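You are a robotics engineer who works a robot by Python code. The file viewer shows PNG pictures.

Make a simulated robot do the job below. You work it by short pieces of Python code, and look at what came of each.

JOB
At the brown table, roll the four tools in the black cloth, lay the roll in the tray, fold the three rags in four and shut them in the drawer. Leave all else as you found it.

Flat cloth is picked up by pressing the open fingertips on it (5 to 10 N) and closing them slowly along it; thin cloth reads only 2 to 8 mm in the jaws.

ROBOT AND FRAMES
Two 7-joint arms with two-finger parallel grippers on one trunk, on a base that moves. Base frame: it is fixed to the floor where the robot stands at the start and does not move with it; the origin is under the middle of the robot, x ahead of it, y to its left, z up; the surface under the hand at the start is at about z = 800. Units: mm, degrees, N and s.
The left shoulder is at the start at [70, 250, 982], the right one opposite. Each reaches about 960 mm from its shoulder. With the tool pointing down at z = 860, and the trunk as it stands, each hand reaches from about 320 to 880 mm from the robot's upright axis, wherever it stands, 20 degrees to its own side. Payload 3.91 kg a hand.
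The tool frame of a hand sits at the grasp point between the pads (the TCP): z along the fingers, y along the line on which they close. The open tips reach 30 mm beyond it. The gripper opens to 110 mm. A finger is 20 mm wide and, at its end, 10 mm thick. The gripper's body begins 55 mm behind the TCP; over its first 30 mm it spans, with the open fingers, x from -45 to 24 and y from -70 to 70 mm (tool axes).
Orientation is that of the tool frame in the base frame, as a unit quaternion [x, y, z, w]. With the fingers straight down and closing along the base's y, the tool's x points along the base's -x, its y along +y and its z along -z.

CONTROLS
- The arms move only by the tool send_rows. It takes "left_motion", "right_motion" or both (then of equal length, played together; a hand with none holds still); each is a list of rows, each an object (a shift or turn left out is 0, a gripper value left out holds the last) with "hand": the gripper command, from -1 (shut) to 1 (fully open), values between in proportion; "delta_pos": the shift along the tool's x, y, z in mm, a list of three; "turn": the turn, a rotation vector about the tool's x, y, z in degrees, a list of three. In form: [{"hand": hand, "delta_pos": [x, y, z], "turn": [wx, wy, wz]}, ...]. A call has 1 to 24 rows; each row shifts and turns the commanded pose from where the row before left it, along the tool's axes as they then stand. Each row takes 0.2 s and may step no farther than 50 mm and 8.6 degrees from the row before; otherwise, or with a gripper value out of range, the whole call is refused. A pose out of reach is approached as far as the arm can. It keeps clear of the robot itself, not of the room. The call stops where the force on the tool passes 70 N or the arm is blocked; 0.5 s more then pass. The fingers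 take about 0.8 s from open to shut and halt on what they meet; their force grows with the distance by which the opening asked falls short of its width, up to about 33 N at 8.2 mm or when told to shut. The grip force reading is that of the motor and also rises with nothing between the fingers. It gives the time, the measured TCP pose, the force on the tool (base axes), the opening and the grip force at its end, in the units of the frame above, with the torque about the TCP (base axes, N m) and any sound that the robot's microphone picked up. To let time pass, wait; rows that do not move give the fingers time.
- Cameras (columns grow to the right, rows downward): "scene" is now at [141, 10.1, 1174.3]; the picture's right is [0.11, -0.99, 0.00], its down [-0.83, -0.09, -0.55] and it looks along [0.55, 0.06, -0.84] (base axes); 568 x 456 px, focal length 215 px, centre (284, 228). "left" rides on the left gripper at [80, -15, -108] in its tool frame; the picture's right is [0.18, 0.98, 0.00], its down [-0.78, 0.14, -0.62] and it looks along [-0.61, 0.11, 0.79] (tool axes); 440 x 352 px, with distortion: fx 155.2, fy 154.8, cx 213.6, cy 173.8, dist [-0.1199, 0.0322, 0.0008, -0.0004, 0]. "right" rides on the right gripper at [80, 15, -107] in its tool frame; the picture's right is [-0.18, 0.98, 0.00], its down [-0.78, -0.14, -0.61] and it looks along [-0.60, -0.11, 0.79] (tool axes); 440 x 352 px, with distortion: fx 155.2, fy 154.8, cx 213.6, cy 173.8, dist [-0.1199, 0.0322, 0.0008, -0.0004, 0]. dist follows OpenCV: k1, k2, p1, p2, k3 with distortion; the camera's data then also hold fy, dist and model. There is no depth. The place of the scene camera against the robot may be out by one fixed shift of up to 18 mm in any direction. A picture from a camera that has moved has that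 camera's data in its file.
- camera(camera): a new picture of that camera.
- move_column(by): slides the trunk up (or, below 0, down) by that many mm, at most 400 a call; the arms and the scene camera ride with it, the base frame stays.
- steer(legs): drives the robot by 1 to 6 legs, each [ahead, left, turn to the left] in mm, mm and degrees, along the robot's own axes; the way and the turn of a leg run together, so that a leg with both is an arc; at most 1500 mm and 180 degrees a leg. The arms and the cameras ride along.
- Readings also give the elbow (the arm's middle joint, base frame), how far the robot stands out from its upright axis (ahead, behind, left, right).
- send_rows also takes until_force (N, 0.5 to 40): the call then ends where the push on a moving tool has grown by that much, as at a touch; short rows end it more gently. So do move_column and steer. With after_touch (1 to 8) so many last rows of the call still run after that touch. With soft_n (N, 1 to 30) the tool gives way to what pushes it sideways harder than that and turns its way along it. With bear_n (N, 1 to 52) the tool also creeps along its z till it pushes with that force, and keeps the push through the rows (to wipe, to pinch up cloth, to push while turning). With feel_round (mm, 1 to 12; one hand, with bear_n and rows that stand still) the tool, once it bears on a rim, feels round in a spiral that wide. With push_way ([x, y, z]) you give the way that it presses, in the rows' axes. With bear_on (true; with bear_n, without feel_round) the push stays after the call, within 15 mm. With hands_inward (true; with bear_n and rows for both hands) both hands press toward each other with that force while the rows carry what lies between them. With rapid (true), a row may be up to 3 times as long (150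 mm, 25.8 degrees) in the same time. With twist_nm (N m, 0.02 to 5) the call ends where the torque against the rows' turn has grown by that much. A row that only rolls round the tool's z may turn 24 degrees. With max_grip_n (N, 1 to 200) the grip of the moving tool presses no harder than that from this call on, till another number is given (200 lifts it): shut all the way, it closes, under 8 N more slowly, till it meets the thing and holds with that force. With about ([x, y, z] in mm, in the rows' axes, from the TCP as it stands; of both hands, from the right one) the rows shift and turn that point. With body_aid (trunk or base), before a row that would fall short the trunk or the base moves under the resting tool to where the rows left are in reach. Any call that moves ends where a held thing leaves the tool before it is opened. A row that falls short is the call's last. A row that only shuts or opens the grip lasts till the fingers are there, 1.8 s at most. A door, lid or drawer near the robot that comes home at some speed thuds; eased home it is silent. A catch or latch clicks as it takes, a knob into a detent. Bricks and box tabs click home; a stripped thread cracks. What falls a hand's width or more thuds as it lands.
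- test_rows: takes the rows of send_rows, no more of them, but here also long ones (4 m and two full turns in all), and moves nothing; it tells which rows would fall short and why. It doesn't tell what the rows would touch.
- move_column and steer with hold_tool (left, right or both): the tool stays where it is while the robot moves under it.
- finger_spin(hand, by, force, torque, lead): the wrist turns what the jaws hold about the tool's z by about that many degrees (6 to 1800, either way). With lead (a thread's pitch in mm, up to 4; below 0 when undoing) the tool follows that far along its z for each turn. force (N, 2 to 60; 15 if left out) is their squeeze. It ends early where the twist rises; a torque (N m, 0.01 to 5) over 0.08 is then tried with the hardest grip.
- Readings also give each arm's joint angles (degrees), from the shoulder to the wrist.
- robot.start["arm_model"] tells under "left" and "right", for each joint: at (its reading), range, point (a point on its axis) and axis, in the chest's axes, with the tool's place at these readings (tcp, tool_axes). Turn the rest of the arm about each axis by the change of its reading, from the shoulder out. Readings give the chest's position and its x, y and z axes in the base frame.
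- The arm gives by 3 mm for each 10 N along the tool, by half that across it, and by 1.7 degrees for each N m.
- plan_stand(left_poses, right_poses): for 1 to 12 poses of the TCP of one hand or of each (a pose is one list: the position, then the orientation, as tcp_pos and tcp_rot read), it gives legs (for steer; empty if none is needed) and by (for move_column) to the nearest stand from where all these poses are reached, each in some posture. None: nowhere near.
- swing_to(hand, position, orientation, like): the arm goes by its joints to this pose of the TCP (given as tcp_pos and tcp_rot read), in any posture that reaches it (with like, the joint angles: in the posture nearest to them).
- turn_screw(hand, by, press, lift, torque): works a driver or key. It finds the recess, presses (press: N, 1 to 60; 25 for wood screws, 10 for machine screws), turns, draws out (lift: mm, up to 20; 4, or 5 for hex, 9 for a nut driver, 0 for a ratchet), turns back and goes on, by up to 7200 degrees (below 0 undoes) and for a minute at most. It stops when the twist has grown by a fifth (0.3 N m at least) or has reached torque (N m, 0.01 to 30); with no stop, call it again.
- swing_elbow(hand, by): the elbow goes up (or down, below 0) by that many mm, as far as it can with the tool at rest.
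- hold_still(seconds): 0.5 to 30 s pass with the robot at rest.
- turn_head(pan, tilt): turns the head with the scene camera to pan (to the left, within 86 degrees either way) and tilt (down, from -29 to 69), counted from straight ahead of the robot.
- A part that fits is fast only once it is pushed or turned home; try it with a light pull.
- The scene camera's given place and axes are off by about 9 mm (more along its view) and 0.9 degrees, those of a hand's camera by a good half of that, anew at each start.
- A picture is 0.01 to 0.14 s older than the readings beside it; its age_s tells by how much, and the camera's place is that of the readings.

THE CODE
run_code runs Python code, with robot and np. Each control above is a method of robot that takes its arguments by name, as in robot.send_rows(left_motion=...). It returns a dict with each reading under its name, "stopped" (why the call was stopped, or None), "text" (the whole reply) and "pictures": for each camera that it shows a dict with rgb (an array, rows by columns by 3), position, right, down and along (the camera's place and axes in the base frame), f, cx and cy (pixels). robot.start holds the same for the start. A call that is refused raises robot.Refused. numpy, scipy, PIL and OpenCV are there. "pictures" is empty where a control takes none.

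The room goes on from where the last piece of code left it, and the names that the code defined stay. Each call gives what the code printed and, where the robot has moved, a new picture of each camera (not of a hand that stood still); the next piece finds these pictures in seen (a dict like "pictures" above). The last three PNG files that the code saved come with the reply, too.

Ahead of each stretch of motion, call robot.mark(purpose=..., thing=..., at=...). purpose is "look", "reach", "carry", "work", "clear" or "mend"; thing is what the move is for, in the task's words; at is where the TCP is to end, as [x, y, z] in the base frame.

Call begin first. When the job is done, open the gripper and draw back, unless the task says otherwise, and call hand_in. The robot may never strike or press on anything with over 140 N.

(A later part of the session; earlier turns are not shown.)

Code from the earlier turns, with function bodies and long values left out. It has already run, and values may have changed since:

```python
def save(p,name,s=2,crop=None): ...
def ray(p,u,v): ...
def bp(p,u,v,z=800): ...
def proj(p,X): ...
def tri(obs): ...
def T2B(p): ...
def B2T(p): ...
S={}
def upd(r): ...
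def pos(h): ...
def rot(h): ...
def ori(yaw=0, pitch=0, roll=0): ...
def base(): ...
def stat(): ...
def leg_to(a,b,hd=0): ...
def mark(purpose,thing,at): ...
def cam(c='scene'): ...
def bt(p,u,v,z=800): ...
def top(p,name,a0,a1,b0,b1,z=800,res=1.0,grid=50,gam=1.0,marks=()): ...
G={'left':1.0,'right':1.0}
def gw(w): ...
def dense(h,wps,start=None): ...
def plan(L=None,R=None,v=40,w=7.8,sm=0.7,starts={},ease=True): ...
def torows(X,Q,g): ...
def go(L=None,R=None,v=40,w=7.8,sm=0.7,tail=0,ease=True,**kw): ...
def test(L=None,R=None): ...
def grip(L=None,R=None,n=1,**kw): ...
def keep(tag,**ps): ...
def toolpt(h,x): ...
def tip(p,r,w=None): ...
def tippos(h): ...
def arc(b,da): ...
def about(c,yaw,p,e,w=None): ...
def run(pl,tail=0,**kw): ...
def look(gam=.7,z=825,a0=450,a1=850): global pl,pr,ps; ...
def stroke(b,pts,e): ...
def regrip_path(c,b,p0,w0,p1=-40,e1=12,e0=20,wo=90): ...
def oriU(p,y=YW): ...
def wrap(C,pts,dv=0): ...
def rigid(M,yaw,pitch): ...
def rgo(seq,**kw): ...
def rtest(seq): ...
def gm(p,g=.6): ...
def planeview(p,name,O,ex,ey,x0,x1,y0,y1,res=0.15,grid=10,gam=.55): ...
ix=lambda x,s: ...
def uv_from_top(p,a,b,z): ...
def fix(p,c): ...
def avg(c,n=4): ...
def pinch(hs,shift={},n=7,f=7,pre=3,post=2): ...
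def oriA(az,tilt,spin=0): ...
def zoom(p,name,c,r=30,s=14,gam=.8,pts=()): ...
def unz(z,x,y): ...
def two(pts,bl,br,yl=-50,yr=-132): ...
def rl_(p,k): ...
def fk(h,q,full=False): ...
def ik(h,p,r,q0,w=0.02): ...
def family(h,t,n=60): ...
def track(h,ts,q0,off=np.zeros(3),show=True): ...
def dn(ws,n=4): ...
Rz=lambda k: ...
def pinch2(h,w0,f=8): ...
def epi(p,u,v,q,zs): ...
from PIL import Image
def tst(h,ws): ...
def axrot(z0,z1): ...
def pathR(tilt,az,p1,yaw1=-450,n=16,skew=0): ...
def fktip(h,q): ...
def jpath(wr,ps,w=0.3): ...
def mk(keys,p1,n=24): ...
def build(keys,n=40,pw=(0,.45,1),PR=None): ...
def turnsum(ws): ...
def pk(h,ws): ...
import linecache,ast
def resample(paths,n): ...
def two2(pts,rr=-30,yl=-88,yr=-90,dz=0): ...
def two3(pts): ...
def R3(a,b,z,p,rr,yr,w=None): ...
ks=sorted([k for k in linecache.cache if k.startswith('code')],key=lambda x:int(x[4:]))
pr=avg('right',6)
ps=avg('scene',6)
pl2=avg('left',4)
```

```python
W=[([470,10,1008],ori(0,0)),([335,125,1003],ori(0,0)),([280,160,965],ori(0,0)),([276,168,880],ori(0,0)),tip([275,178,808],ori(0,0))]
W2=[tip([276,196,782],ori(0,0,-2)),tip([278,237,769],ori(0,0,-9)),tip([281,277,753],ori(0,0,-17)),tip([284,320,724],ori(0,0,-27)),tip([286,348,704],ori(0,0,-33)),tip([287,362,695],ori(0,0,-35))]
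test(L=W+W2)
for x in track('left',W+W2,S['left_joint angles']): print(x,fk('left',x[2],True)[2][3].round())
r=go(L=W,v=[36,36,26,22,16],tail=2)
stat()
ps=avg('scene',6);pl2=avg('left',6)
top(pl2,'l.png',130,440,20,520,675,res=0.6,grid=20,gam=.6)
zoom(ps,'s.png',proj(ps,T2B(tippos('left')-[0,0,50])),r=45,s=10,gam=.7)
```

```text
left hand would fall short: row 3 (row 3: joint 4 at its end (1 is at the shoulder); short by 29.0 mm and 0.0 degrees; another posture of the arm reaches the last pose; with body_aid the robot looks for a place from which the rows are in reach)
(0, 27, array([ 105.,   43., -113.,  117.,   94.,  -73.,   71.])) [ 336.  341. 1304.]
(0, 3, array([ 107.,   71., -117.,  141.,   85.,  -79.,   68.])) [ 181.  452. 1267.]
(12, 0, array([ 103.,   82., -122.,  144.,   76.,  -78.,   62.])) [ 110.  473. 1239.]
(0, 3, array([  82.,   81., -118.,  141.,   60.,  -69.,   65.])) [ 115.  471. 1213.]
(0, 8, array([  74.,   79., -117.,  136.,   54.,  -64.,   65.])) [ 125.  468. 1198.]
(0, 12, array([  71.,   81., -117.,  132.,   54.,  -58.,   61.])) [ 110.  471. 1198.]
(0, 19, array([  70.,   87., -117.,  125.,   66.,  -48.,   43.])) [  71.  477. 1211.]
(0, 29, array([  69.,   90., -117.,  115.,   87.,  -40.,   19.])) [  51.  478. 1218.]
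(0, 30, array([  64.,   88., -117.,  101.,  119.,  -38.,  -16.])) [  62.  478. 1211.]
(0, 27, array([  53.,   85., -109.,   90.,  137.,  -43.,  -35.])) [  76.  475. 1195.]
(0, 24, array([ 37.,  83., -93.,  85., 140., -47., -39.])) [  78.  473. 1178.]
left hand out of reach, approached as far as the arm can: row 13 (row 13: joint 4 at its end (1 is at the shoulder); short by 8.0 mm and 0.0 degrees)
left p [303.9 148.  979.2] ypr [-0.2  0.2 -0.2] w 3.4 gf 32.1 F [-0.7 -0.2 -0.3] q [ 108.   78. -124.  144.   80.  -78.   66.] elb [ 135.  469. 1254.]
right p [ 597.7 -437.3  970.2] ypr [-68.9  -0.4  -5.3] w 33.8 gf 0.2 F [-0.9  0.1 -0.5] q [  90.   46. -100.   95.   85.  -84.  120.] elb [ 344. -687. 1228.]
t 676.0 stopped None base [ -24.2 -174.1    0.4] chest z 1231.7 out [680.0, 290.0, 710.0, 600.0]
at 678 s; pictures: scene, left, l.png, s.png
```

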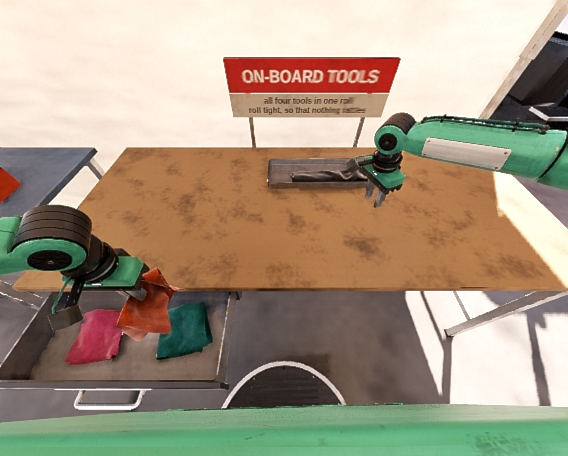

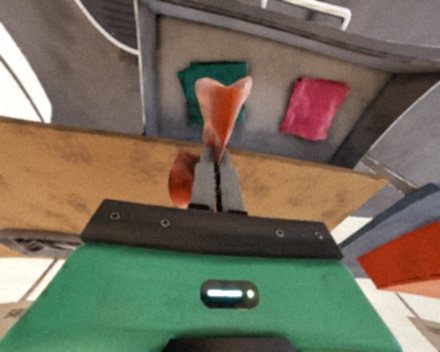

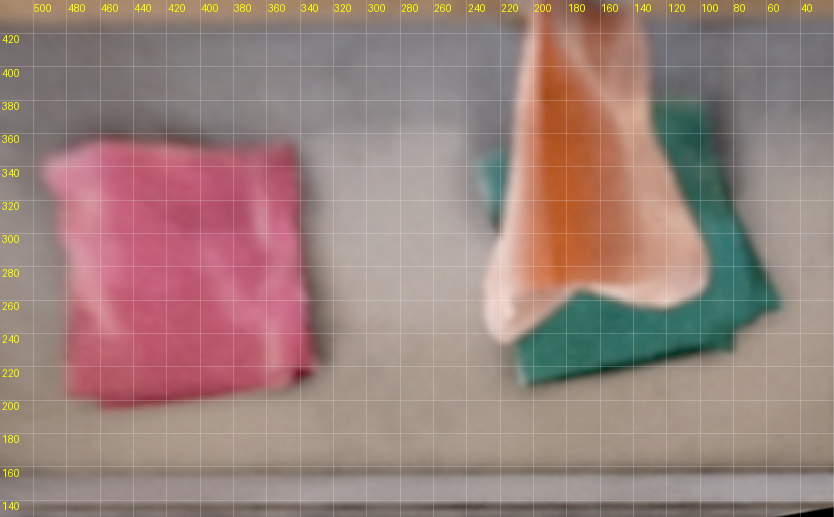

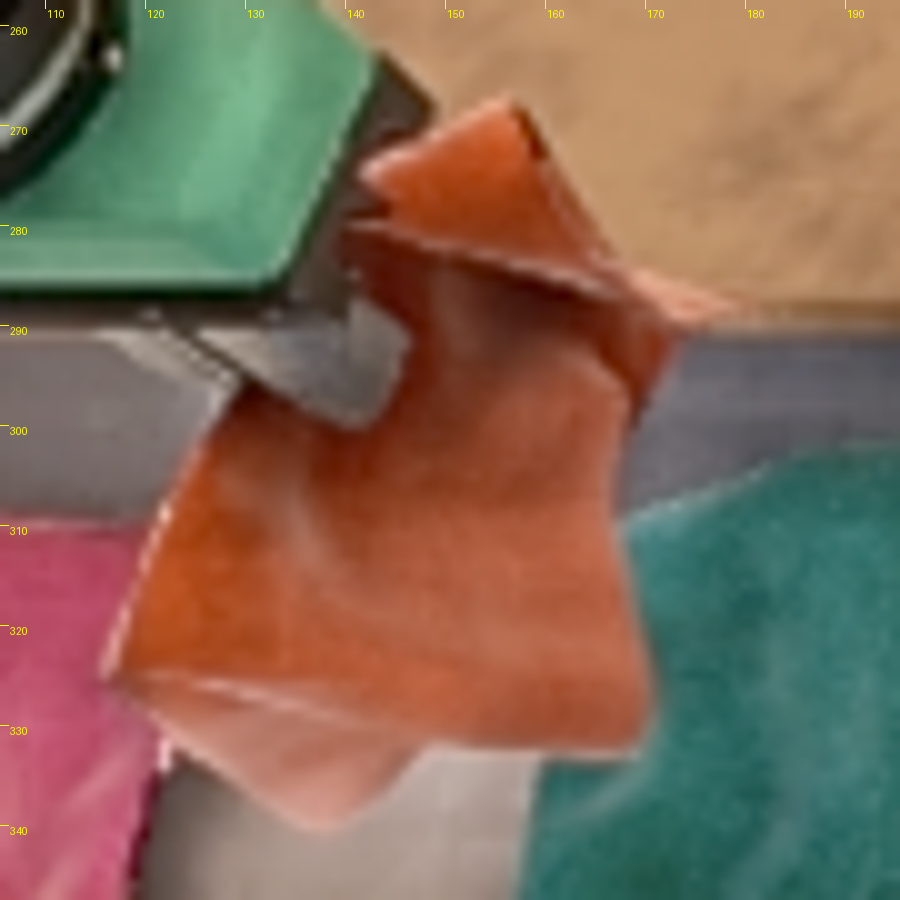

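```python
ps=avg('scene',10)
t1=tippos('left');t0=np.array([589.6,-146.5,972.9])
pv=dict(ps);pv['position']=np.array(ps['position'])+T2B(t1)-T2B(t0)
def e2(u,v,zs): return [(z,proj(ps,T2B(bt(pv,u,v,t1[2]+z))).round().tolist(),(bt(pv,u,v,t1[2]+z)-t1).round().tolist()) for z in zs]
for nm,uv in(('corner',(289.8,204.5)),('top',(286,178)),('side',(290.5,190)),('nl',(265,238)),('nr',(285,234)),('spine near',(275.5,207.5))):
    print(nm,e2(*uv,[0,-25,-50,-75,-100,-125]))
zoom(ps,'s.png',(150,300),r=42,s=12,gam=.55)
planeview(ps,'v.png',[0,t1[1]-12,0],[-1,0,0],[0,0,1],-430,-180,790,1010,res=.3,grid=20,gam=.6)
```

```text
corner [(0, [152.0, 312.0], [-35.0, -38.0, 0.0]), (-25, [162.0, 304.0], [-10.0, -39.0, -25.0]), (-50, [171.0, 297.0], [15.0, -41.0, -50.0]), (-75, [178.0, 291.0], [40.0, -42.0, -75.0]), (-100, [185.0, 286.0], [65.0, -44.0, -100.0]), (-125, [191.0, 281.0], [89.0, -45.0, -125.0])]
top [(0, [166.0, 262.0], [83.0, -29.0, 0.0]), (-25, [175.0, 256.0], [115.0, -30.0, -25.0]), (-50, [182.0, 251.0], [147.0, -31.0, -50.0]), (-75, [189.0, 246.0], [178.0, -32.0, -75.0]), (-100, [194.0, 242.0], [210.0, -33.0, -100.0]), (-125, [199.0, 239.0], [241.0, -34.0, -125.0])]
side [(0, [164.0, 284.0], [27.0, -42.0, 0.0]), (-25, [173.0, 277.0], [55.0, -44.0, -25.0]), (-50, [181.0, 271.0], [83.0, -45.0, -50.0]), (-75, [187.0, 266.0], [112.0, -47.0, -75.0]), (-100, [194.0, 262.0], [140.0, -48.0, -100.0]), (-125, [199.0, 258.0], [168.0, -50.0, -125.0])]
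nl [(0, [89.0, 381.0], [-151.0, 27.0, 0.0]), (-25, [103.0, 370.0], [-133.0, 30.0, -25.0]), (-50, [114.0, 361.0], [-115.0, 32.0, -50.0]), (-75, [124.0, 352.0], [-97.0, 35.0, -75.0]), (-100, [133.0, 345.0], [-79.0, 37.0, -100.0]), (-125, [141.0, 339.0], [-61.0, 39.0, -125.0])]
nr [(0, [122.0, 372.0], [-139.0, -23.0, 0.0]), (-25, [134.0, 362.0], [-120.0, -23.0, -25.0]), (-50, [145.0, 353.0], [-102.0, -24.0, -50.0]), (-75, [154.0, 345.0], [-83.0, -24.0, -75.0]), (-100, [162.0, 338.0], [-64.0, -25.0, -100.0]), (-125, [169.0, 332.0], [-45.0, -25.0, -125.0])]
spine near [(0, [130.0, 318.0], [-46.0, 2.0, 0.0]), (-25, [141.0, 310.0], [-22.0, 3.0, -25.0]), (-50, [150.0, 303.0], [2.0, 4.0, -50.0]), (-75, [158.0, 297.0], [26.0, 5.0, -75.0]), (-100, [165.0, 291.0], [51.0, 6.0, -100.0]), (-125, [171.0, 286.0], [75.0, 7.0, -125.0])]
at 678 s; pictures: s.png, v.png
```

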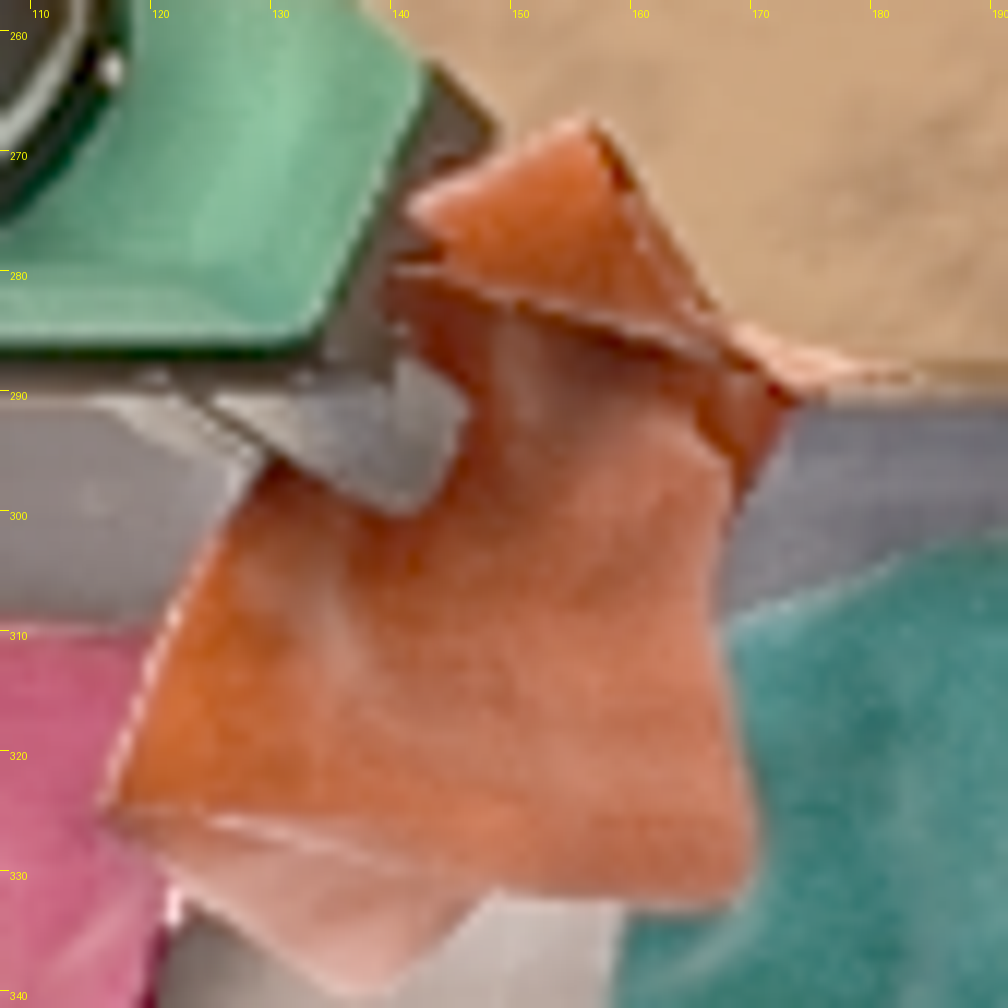

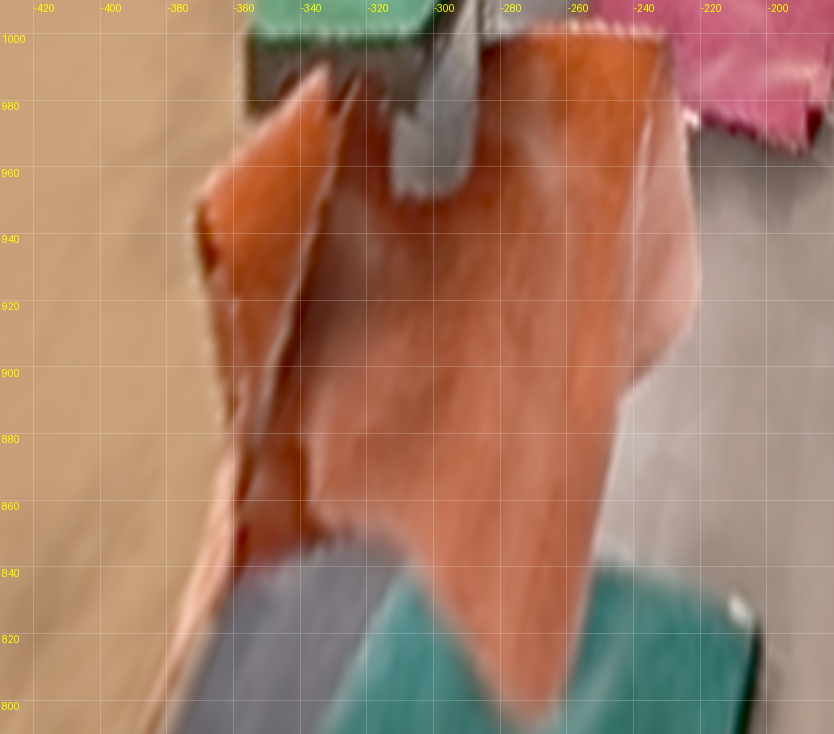

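```python
W=[([287,170,935],ori(0,0)),([280,178,875],ori(0,0)),tip([278,184,806],ori(0,0))]
W2=[tip([278,200,783],ori(0,0,-2)),tip([278,240,770],ori(0,0,-9)),tip([278,280,754],ori(0,0,-17)),tip([277,322,725],ori(0,0,-27)),tip([275,350,706],ori(0,0,-33)),tip([274,364,698],ori(0,0,-35))]
t=tst('left',W+W2)['text'];print(t)
if 'every' in t:
    mark('carry','orange rag',W2[-1][0])
    r=go(L=W+W2,v=[16,22,20,14,14,15,15,13,9],tail=1)
    stat();print(tippos('left'))
ps=avg('scene',6);pl2=avg('left',6)
top(pl2,'l.png',130,440,100,520,680,res=0.5,grid=20,gam=.6)
top(ps,'t.png',130,440,100,520,680,res=0.5,grid=20,gam=.6)
```

```text
every row is in reach
left p [273.3 380.3 721.7] ypr [  0.3  -0.2 -34.8] w 3.2 gf 33.2 F [-0.8  0.2 -0.2] q [  63.   85. -122.   87.  145.  -44.  -42.] elb [  79.  478. 1197.]
right p [ 597.5 -436.9  970.5] ypr [-68.9  -0.4  -5.3] w 33.8 gf 0.0 F [-0.6 -0.2 -0.5] q [  90.   46. -100.   95.   85.  -84.  120.] elb [ 344. -687. 1228.]
t 684.5 stopped None base [ -24.2 -174.1    0.4] chest z 1231.2 out [680.0, 290.0, 720.0, 600.0]
[273.4 363.1 697.1]
at 685 s; pictures: scene, left, l.png, t.png
```

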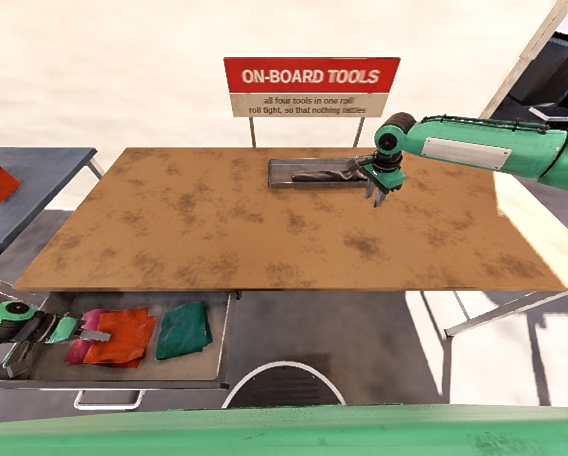

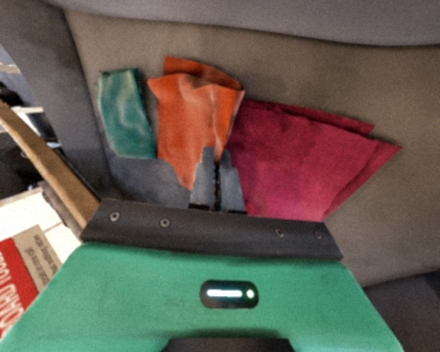

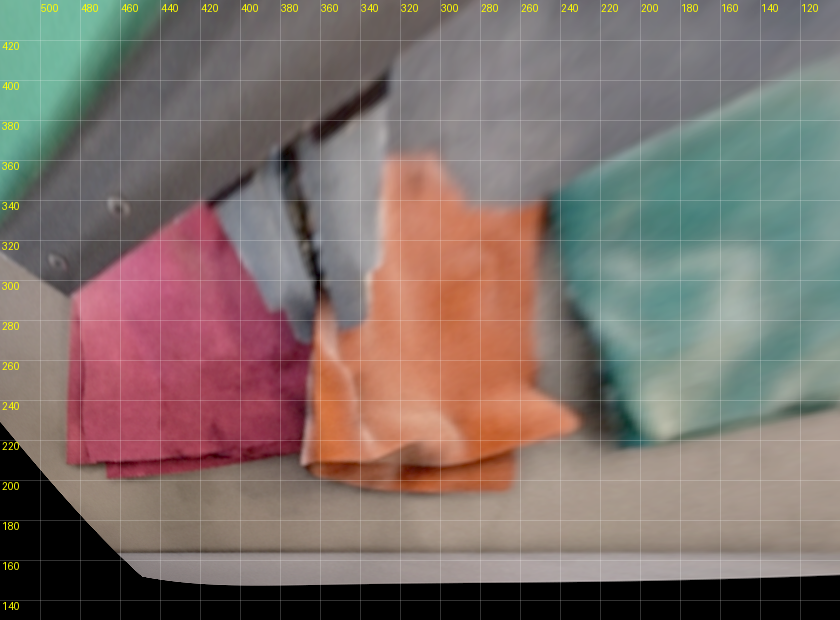

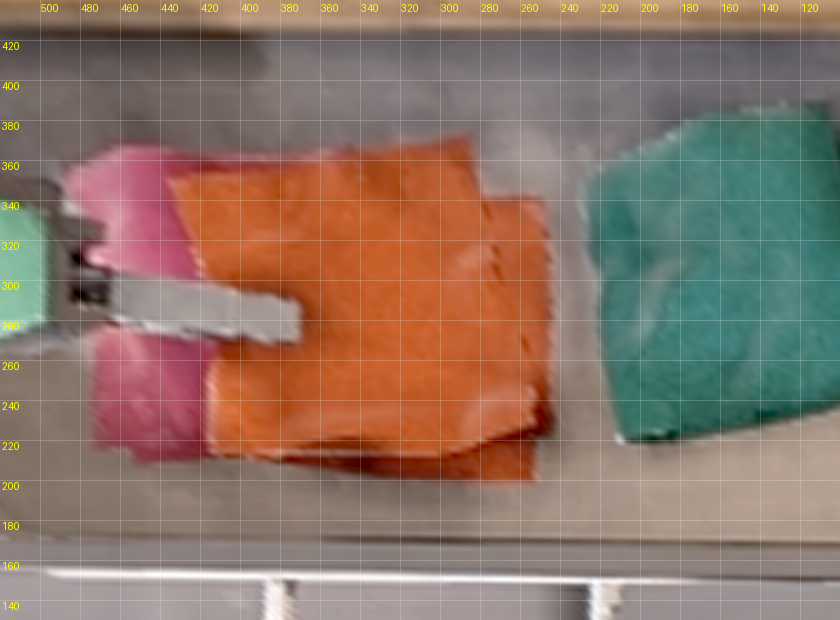

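```python
W=[tip([273,365,700],ori(0,0,-35),15),tip([273,384,716],ori(0,0,-35),18),tip([273,408,738],ori(0,0,-33),20),tip([268,412,790],ori(-8,-3,-20),26),([215,385,860],ori(-45,-15,-4),31)]
t=tst('left',W)['text'];print(t)
if 'every' in t:
    mark('clear','orange rag',W[-1][0])
    r=go(L=W,v=[2,9,12,22,28],tail=1)
    stat()
ps=avg('scene',8);pl2=avg('left',8)
top(pl2,'l.png',130,440,30,520,680,res=0.55,grid=20,gam=.6)
top(ps,'t.png',130,440,30,520,680,res=0.55,grid=20,gam=.6)
```

```text
every row is in reach
left p [215.  385.1 860.7] ypr [-45.3 -15.1  -4.3] w 30.4 gf 0.1 F [-0.7  0.4 -0.5] q [  64.  116. -110.  126.   72.  -33.  -31.] elb [-107.  448. 1294.]
right p [ 597.5 -437.1  970.3] ypr [-69.   -0.4  -5.3] w 33.8 gf 0.0 F [-0.7 -0.4 -0.8] q [  90.   45. -100.   95.   85.  -83.  120.] elb [ 344. -686. 1228.]
t 688.4 stopped None base [ -24.2 -174.1    0.4] chest z 1231.8 out [680.0, 290.0, 690.0, 600.0]
at 688 s; pictures: scene, left, l.png, t.png
```

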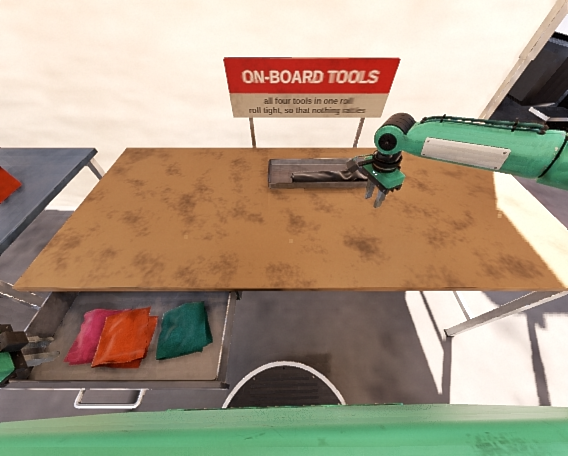

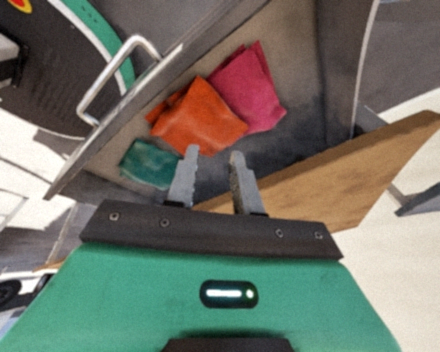

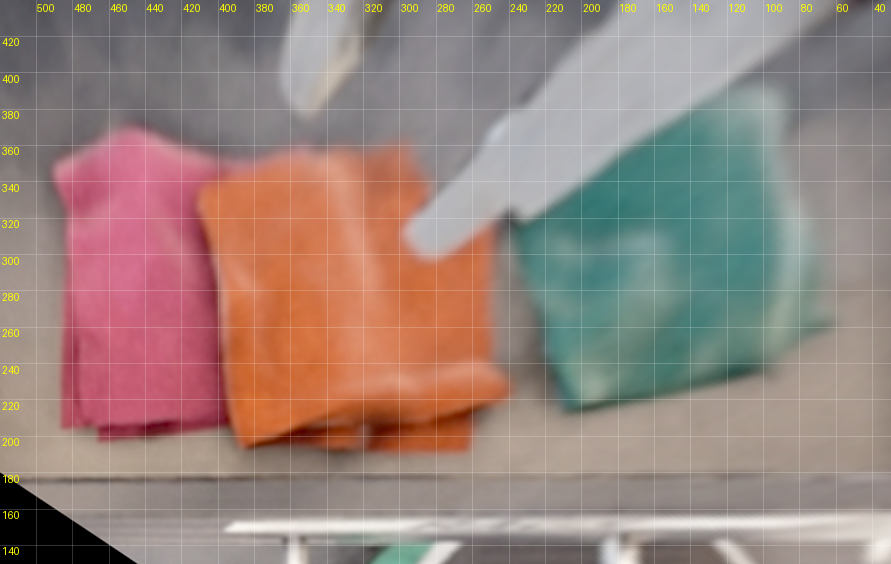

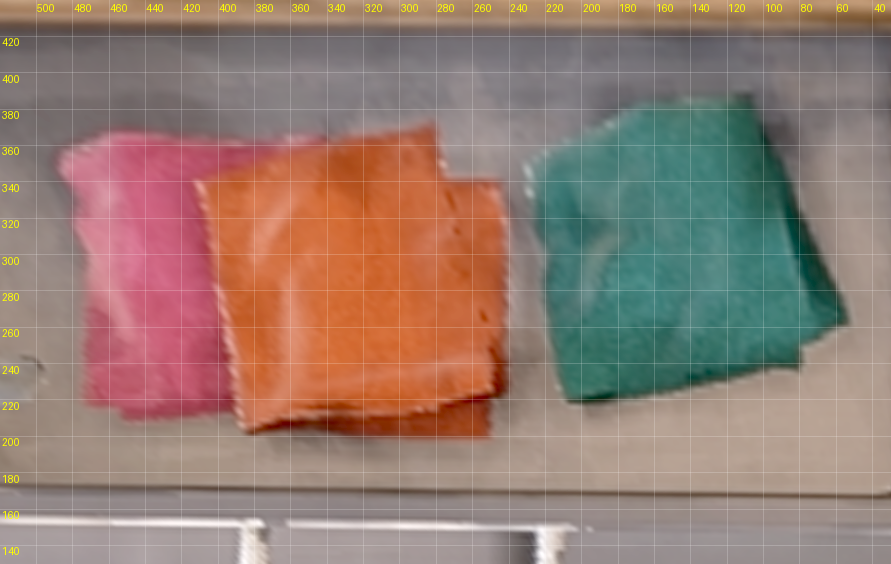

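```python
top(pl2,'l.png',60,220,170,420,712,res=0.35,grid=20,gam=.8,marks=[[105,290.6,712]])
top(ps,'t.png',60,220,170,420,712,res=0.35,grid=20,gam=.8,marks=[[105,290.6,712]])
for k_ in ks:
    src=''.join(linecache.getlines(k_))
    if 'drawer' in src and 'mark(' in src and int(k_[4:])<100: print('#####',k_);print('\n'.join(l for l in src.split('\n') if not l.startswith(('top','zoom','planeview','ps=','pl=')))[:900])
RH=ori(-90,-42);zH=RH.apply([0,0,1]);H=np.array([105,290.6,712.])
W=[([125,325,815],ori(-78,-30),31),(H-40*zH,RH,31),(H,RH,31),([344,288.3,711.4],RH,31)]
print(tst('left',W)['text'])
for x in track('left',W,S['left_joint angles']): print(x,fk('left',x[2],True)[2][3].round())
```

```text
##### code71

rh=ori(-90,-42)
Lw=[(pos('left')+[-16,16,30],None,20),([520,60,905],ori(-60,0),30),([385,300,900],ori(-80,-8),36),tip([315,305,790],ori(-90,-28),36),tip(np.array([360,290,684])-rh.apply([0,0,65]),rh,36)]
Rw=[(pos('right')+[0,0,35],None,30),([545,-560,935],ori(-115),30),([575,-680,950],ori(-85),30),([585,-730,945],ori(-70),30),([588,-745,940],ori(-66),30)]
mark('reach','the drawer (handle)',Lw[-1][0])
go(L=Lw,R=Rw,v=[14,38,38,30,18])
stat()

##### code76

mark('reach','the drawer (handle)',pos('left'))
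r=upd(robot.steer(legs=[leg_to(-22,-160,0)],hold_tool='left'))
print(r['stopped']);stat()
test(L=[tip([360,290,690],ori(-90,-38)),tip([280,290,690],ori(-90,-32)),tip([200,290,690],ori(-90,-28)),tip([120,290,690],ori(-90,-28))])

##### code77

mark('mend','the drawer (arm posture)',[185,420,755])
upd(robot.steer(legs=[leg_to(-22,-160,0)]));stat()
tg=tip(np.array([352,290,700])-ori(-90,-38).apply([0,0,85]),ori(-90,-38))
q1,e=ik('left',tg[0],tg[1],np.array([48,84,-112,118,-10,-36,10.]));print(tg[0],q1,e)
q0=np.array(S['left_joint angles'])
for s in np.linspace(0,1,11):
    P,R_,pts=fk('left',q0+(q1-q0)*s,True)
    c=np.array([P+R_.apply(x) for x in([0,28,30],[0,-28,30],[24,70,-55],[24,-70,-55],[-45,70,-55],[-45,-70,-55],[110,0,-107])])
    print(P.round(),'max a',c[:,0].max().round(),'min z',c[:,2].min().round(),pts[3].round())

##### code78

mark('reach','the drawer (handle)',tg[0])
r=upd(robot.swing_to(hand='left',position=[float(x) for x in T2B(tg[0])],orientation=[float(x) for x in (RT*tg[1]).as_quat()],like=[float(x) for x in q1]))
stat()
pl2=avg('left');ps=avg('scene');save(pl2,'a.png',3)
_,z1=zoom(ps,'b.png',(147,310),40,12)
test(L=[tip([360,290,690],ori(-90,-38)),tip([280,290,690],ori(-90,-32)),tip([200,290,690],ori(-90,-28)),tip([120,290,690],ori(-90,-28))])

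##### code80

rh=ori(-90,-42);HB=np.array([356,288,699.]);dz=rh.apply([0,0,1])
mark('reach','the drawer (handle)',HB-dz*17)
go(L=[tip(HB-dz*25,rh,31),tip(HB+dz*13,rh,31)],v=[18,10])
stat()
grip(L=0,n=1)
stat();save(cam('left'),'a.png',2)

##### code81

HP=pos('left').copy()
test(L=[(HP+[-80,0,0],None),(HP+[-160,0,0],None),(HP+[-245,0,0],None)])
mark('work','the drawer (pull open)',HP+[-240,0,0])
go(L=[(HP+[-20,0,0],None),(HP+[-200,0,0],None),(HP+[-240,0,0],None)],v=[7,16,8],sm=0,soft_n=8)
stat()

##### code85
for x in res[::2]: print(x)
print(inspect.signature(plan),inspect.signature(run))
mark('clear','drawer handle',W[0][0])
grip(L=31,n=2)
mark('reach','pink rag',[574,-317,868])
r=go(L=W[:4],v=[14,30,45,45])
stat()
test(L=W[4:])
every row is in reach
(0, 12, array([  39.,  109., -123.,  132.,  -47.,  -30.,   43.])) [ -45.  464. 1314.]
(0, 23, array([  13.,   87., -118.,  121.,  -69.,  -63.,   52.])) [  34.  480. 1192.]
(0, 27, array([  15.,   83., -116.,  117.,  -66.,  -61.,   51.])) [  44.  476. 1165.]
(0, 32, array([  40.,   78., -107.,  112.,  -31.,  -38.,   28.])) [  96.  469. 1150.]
at 688 s; pictures: scene, l.png, t.png
```

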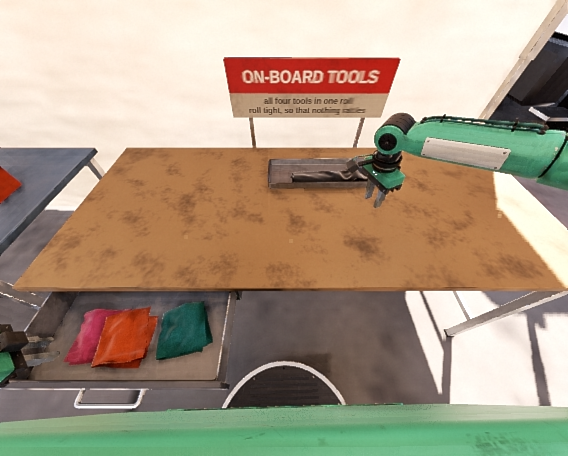

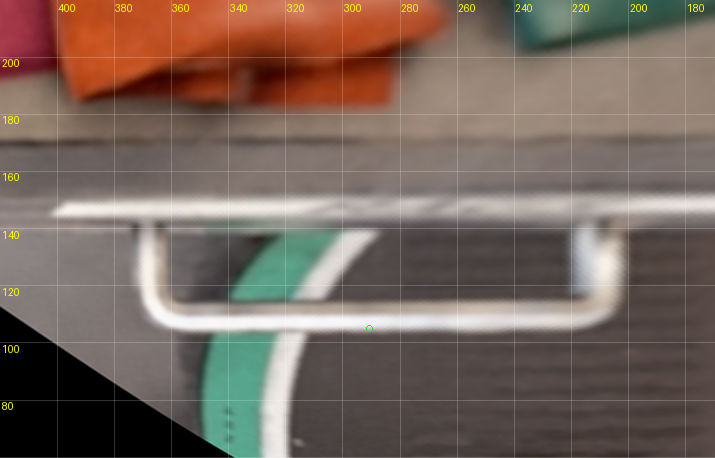

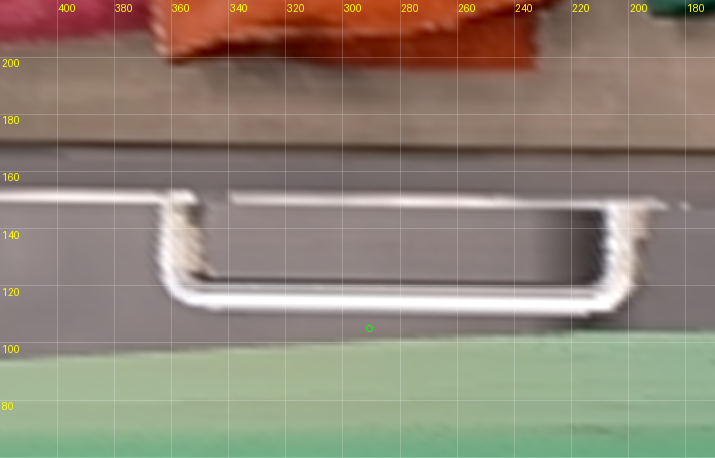

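```python
H=np.array([102,290,712.])
mark('reach','the drawer (handle)',H)
r=go(L=[([122,328,815],ori(-78,-30),31),(H-42*zH,RH,31)],v=[28,20],tail=1)
stat()
pl3=avg('left',6);ps=avg('scene',4)
planeview(pl3,'l.png',[0,290,0],[1,0,0],[0,0,1],50,180,650,780,res=.2,grid=10,gam=.8)
zoom(pl3,'z.png',(215,130),r=70,s=6,pts=[[114,290,699],[114,360,699],[114,220,699],H+17*zH])
```

```text
left p [ 73.9 290.1 743.1] ypr [-90.2 -42.2  -0. ] w 30.4 gf 0.0 F [-0.9  0.5 -0.3] q [   2.   87. -108.  121.  -70.  -64.   52.] elb [  31.  479. 1191.]
right p [ 597.5 -437.2  970.4] ypr [-69.   -0.4  -5.3] w 33.8 gf 0.1 F [-0.8 -0.2 -0.5] q [  90.   45. -100.   95.   85.  -83.  120.] elb [ 344. -686. 1228.]
t 695.0 stopped None base [ -24.2 -174.1    0.4] chest z 1232.0 out [680.0, 290.0, 720.0, 600.0]
at 695 s; pictures: scene, left, l.png, z.png
```

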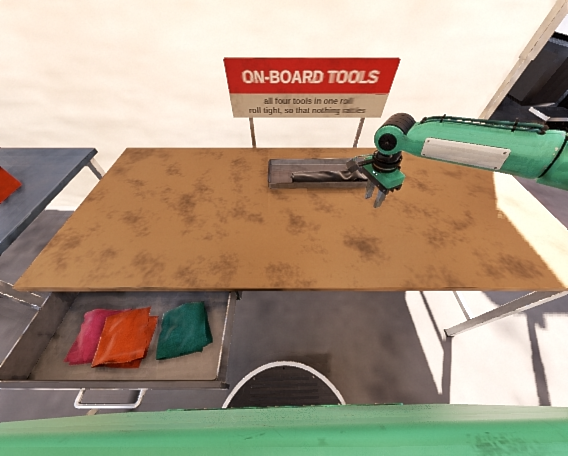

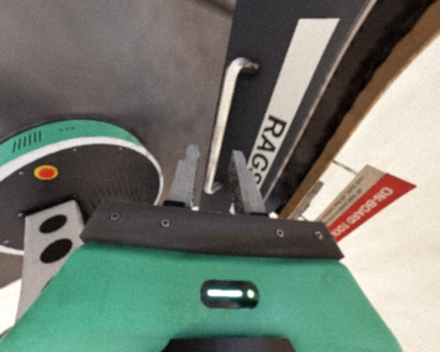

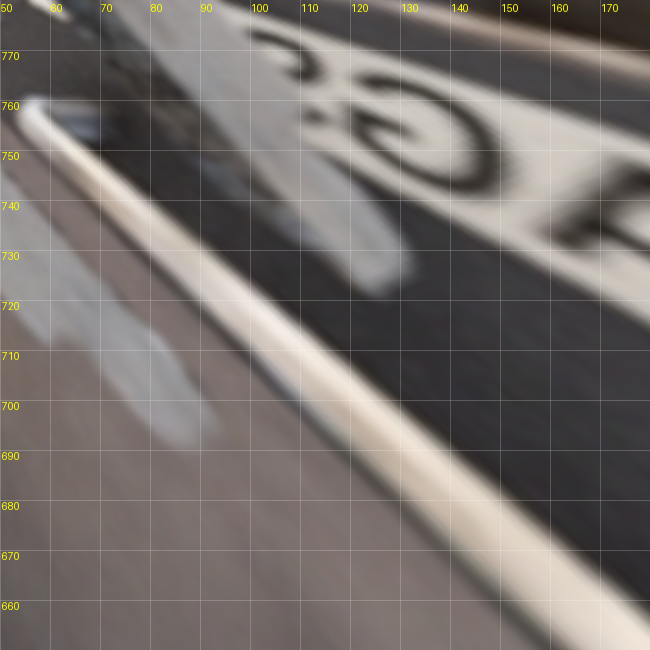

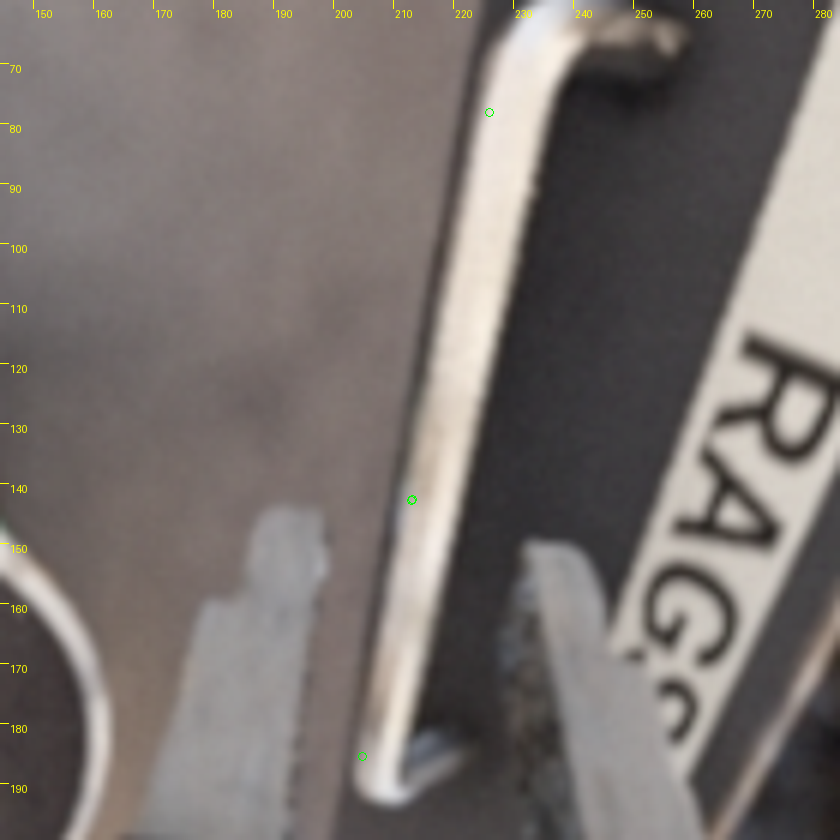

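```python
H=np.array([104,290,713.5])
r=go(L=[(H,RH,31)],v=12,tail=0)
G['left']=-1.0;upd(robot.send_rows(left_motion=[{'hand':-1.0}]));stat()
if 5<S['left_grip_width']<16:
    H0=pos('left').copy()
    mark('work','the drawer (push shut)',H0+[240,-2,0])
    go(L=[(H0+[20,0,0],None),(H0+[190,-1.8,0],None),(H0+[222,-2.1,0],None)],v=[8,16,8],sm=0,soft_n=8)
    stat()
ps=avg('scene',4);pl3=avg('left',4);save(pl3,'l.png',2)
```

```text
left p [103.9 290.3 713.5] ypr [-89.7 -42.2   0.3] w 11.7 gf 33.2 F [0.5 0.1 1.3] q [   5.   84. -105.  117.  -66.  -60.   51.] elb [  35.  476. 1169.]
right p [ 597.6 -437.4  970.3] ypr [-69.   -0.4  -5.3] w 33.8 gf 0.0 F [-1.  -0.4 -0.5] q [  90.   45. -100.   95.   85.  -83.  120.] elb [ 344. -686. 1228.]
t 697.0 stopped None base [ -24.1 -174.1    0.4] chest z 1232.0 out [680.0, 290.0, 720.0, 600.0]
left p [323.6 288.5 713.4] ypr [-89.9 -41.7   0.1] w 11.7 gf 32.8 F [-3.9  0.3  3.9] q [ 22.  80. -89. 114. -33. -37.  26.] elb [  68.  472. 1152.]
right p [ 597.4 -437.5  970.4] ypr [-68.9  -0.4  -5.3] w 33.8 gf 0.1 F [-0.6 -0.1 -0.7] q [  90.   45. -100.   95.   85.  -83.  120.] elb [ 344. -686. 1228.]
t 701.2 stopped None base [ -24.1 -174.1    0.4] chest z 1231.9 out [680.0, 290.0, 710.0, 600.0]
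at 701 s; pictures: scene, left, l.png
```

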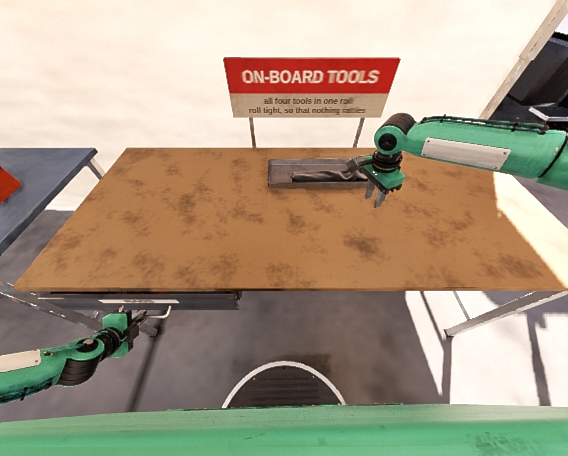

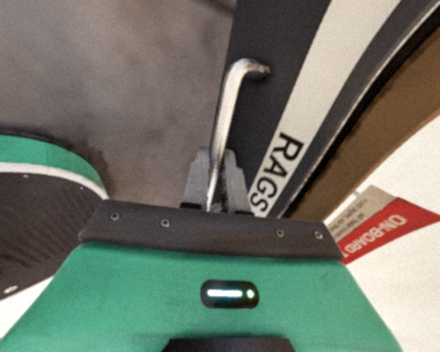

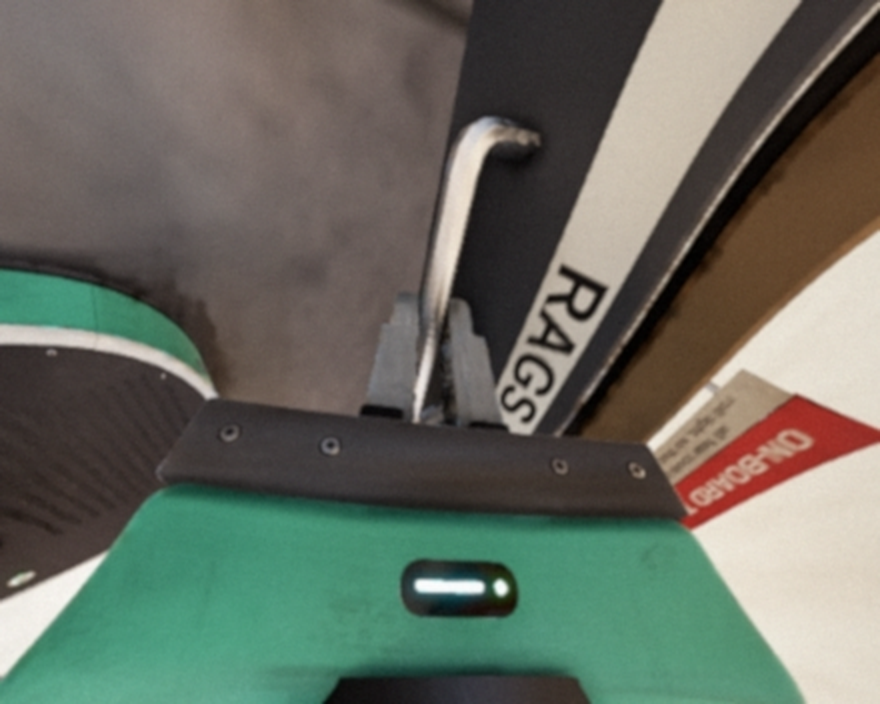

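```python
dv=rot('left').inv().apply([3,0,0])
r=upd(robot.send_rows(left_motion=[{'hand':-1.0,'delta_pos':[float(x) for x in dv]}]*10,until_force=10))
stat();print(r['text'][-400:])
ps=avg('scene',6);zoom(ps,'s.png',(205,305),r=45,s=9,gam=.6)
```

```text
left p [343.6 288.2 713.3] ypr [-90.1 -41.6   0. ] w 11.7 gf 33.0 F [-3.6  0.2  3.3] q [ 24.  79. -88. 112. -29. -36.  23.] elb [  74.  470. 1146.]
right p [ 597.1 -437.3  970.6] ypr [-69.   -0.4  -5.3] w 33.8 gf 0.0 F [-0.7 -0.1 -0.4] q [  90.   45. -100.   95.   85.  -83.  120.] elb [ 344. -687. 1228.]
t 703.7 stopped stopped in row 10 (left hand): the force on the tool changed by as much as was asked; the commanded pose now lies on the row's line, as far along as the tool got base [ -24.1 -174.1    0.4] chest z 1231.9 out [680.0, 290.0, 710.0, 600.0]
: [-87.3, -152.5, -21.5]
stands out: [680.0, 290.0, 710.0, 600.0]
chest position: [-85.4, -148.4, 1231.9]
chest axes: [[0.9323, -0.3617, -0.0024], [0.3617, 0.9323, -0.0004], [0.0024, -0.0005, 1.0]]
head pan, tilt: [-0.1, 52.0]
heard: thud
stopped in row 10 (left hand): the force on the tool changed by as much as was asked; the commanded pose now lies on the row's line, as far along as the tool got
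at 704 s; pictures: scene, left, s.png
```

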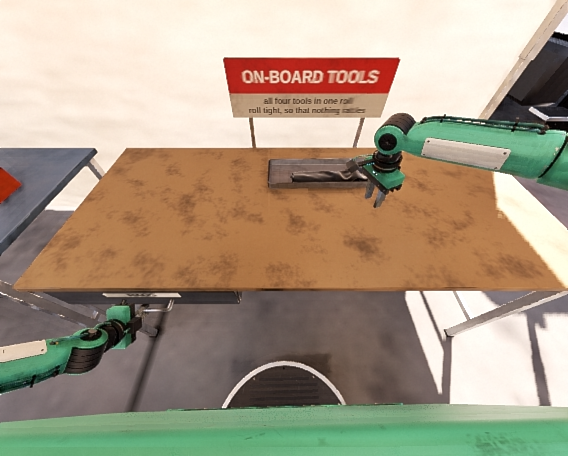

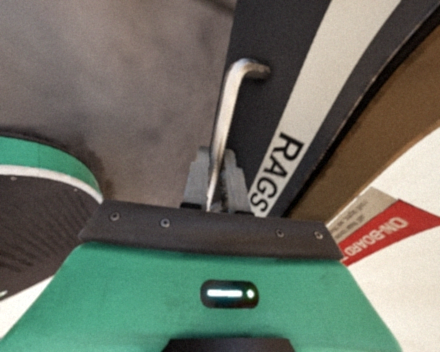

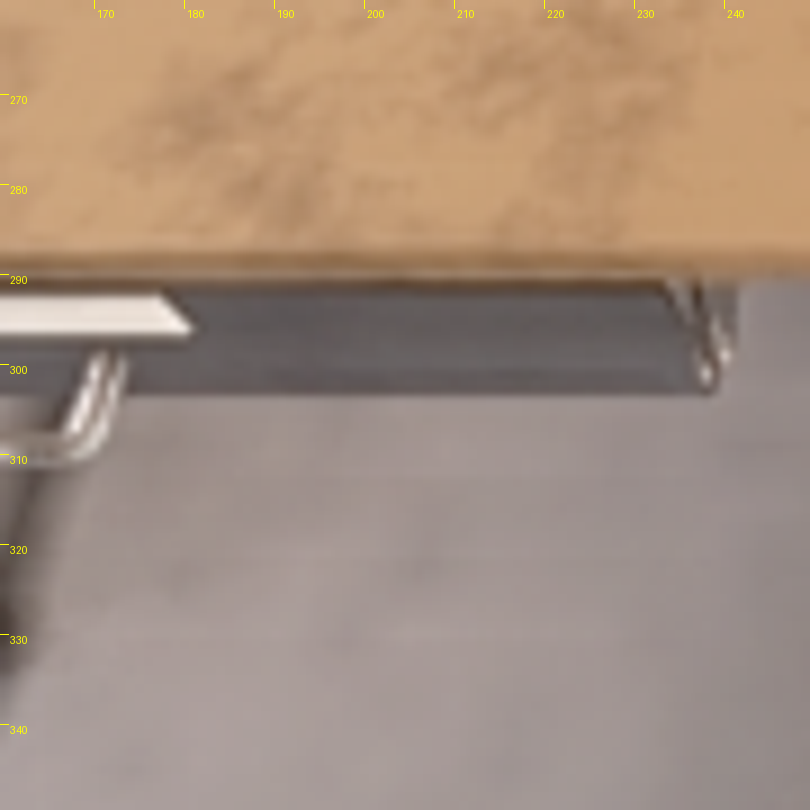

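```python
H1=pos('left').copy()
WL=[(H1,RH,31),(H1-55*zH,RH,31),([255,310,830],ori(-85,-34),60),([235,335,890],ori(-78,-25),100)]
pR=pos('right').copy()
WR=[(pR,None,34),(pR+[-20,-5,6],ori(-68,0,-4),45),(pR+[-80,-30,20],ori(-64,0,-2),70),(pR+[-130,-55,30],ori(-60,0,0),100)]
test(WL,WR)
mark('clear','the drawer (handle)',WL[-1][0])
grip(L=31,n=1)
r=go(L=WL[1:],R=WR[1:],v=[14,26,24],tail=1)
stat()
ps=avg('scene',10)
top(ps,'t.png',780,1040,-620,-40,815,res=0.6,grid=20,gam=.55)
Image.fromarray(gm(ps,.8)).resize((1136,912),Image.BICUBIC).save('s.png')
zoom(ps,'d.png',(150,300),r=100,s=4,gam=.6)
```

```text
every row is in reach
left p [235.1 334.  888.8] ypr [-77.8 -25.3   0.1] w 100.3 gf 0.0 F [-0.8  0.2 -0.1] q [ 14. 114. -76. 136.   3. -22.  15.] elb [   5.  452. 1380.]
right p [ 468.1 -492.8 1000.1] ypr [-59.9  -0.1  -0. ] w 100.0 gf 0.0 F [-0.5 -0.1 -0.5] q [ 91.  66. -98. 119.  86. -83. 113.] elb [ 229. -776. 1234.]
t 708.1 stopped None base [ -24.2 -174.1    0.4] chest z 1234.8 out [560.0, 290.0, 700.0, 680.0]
at 708 s; pictures: scene, right, left, t.png, s.png, d.png
```

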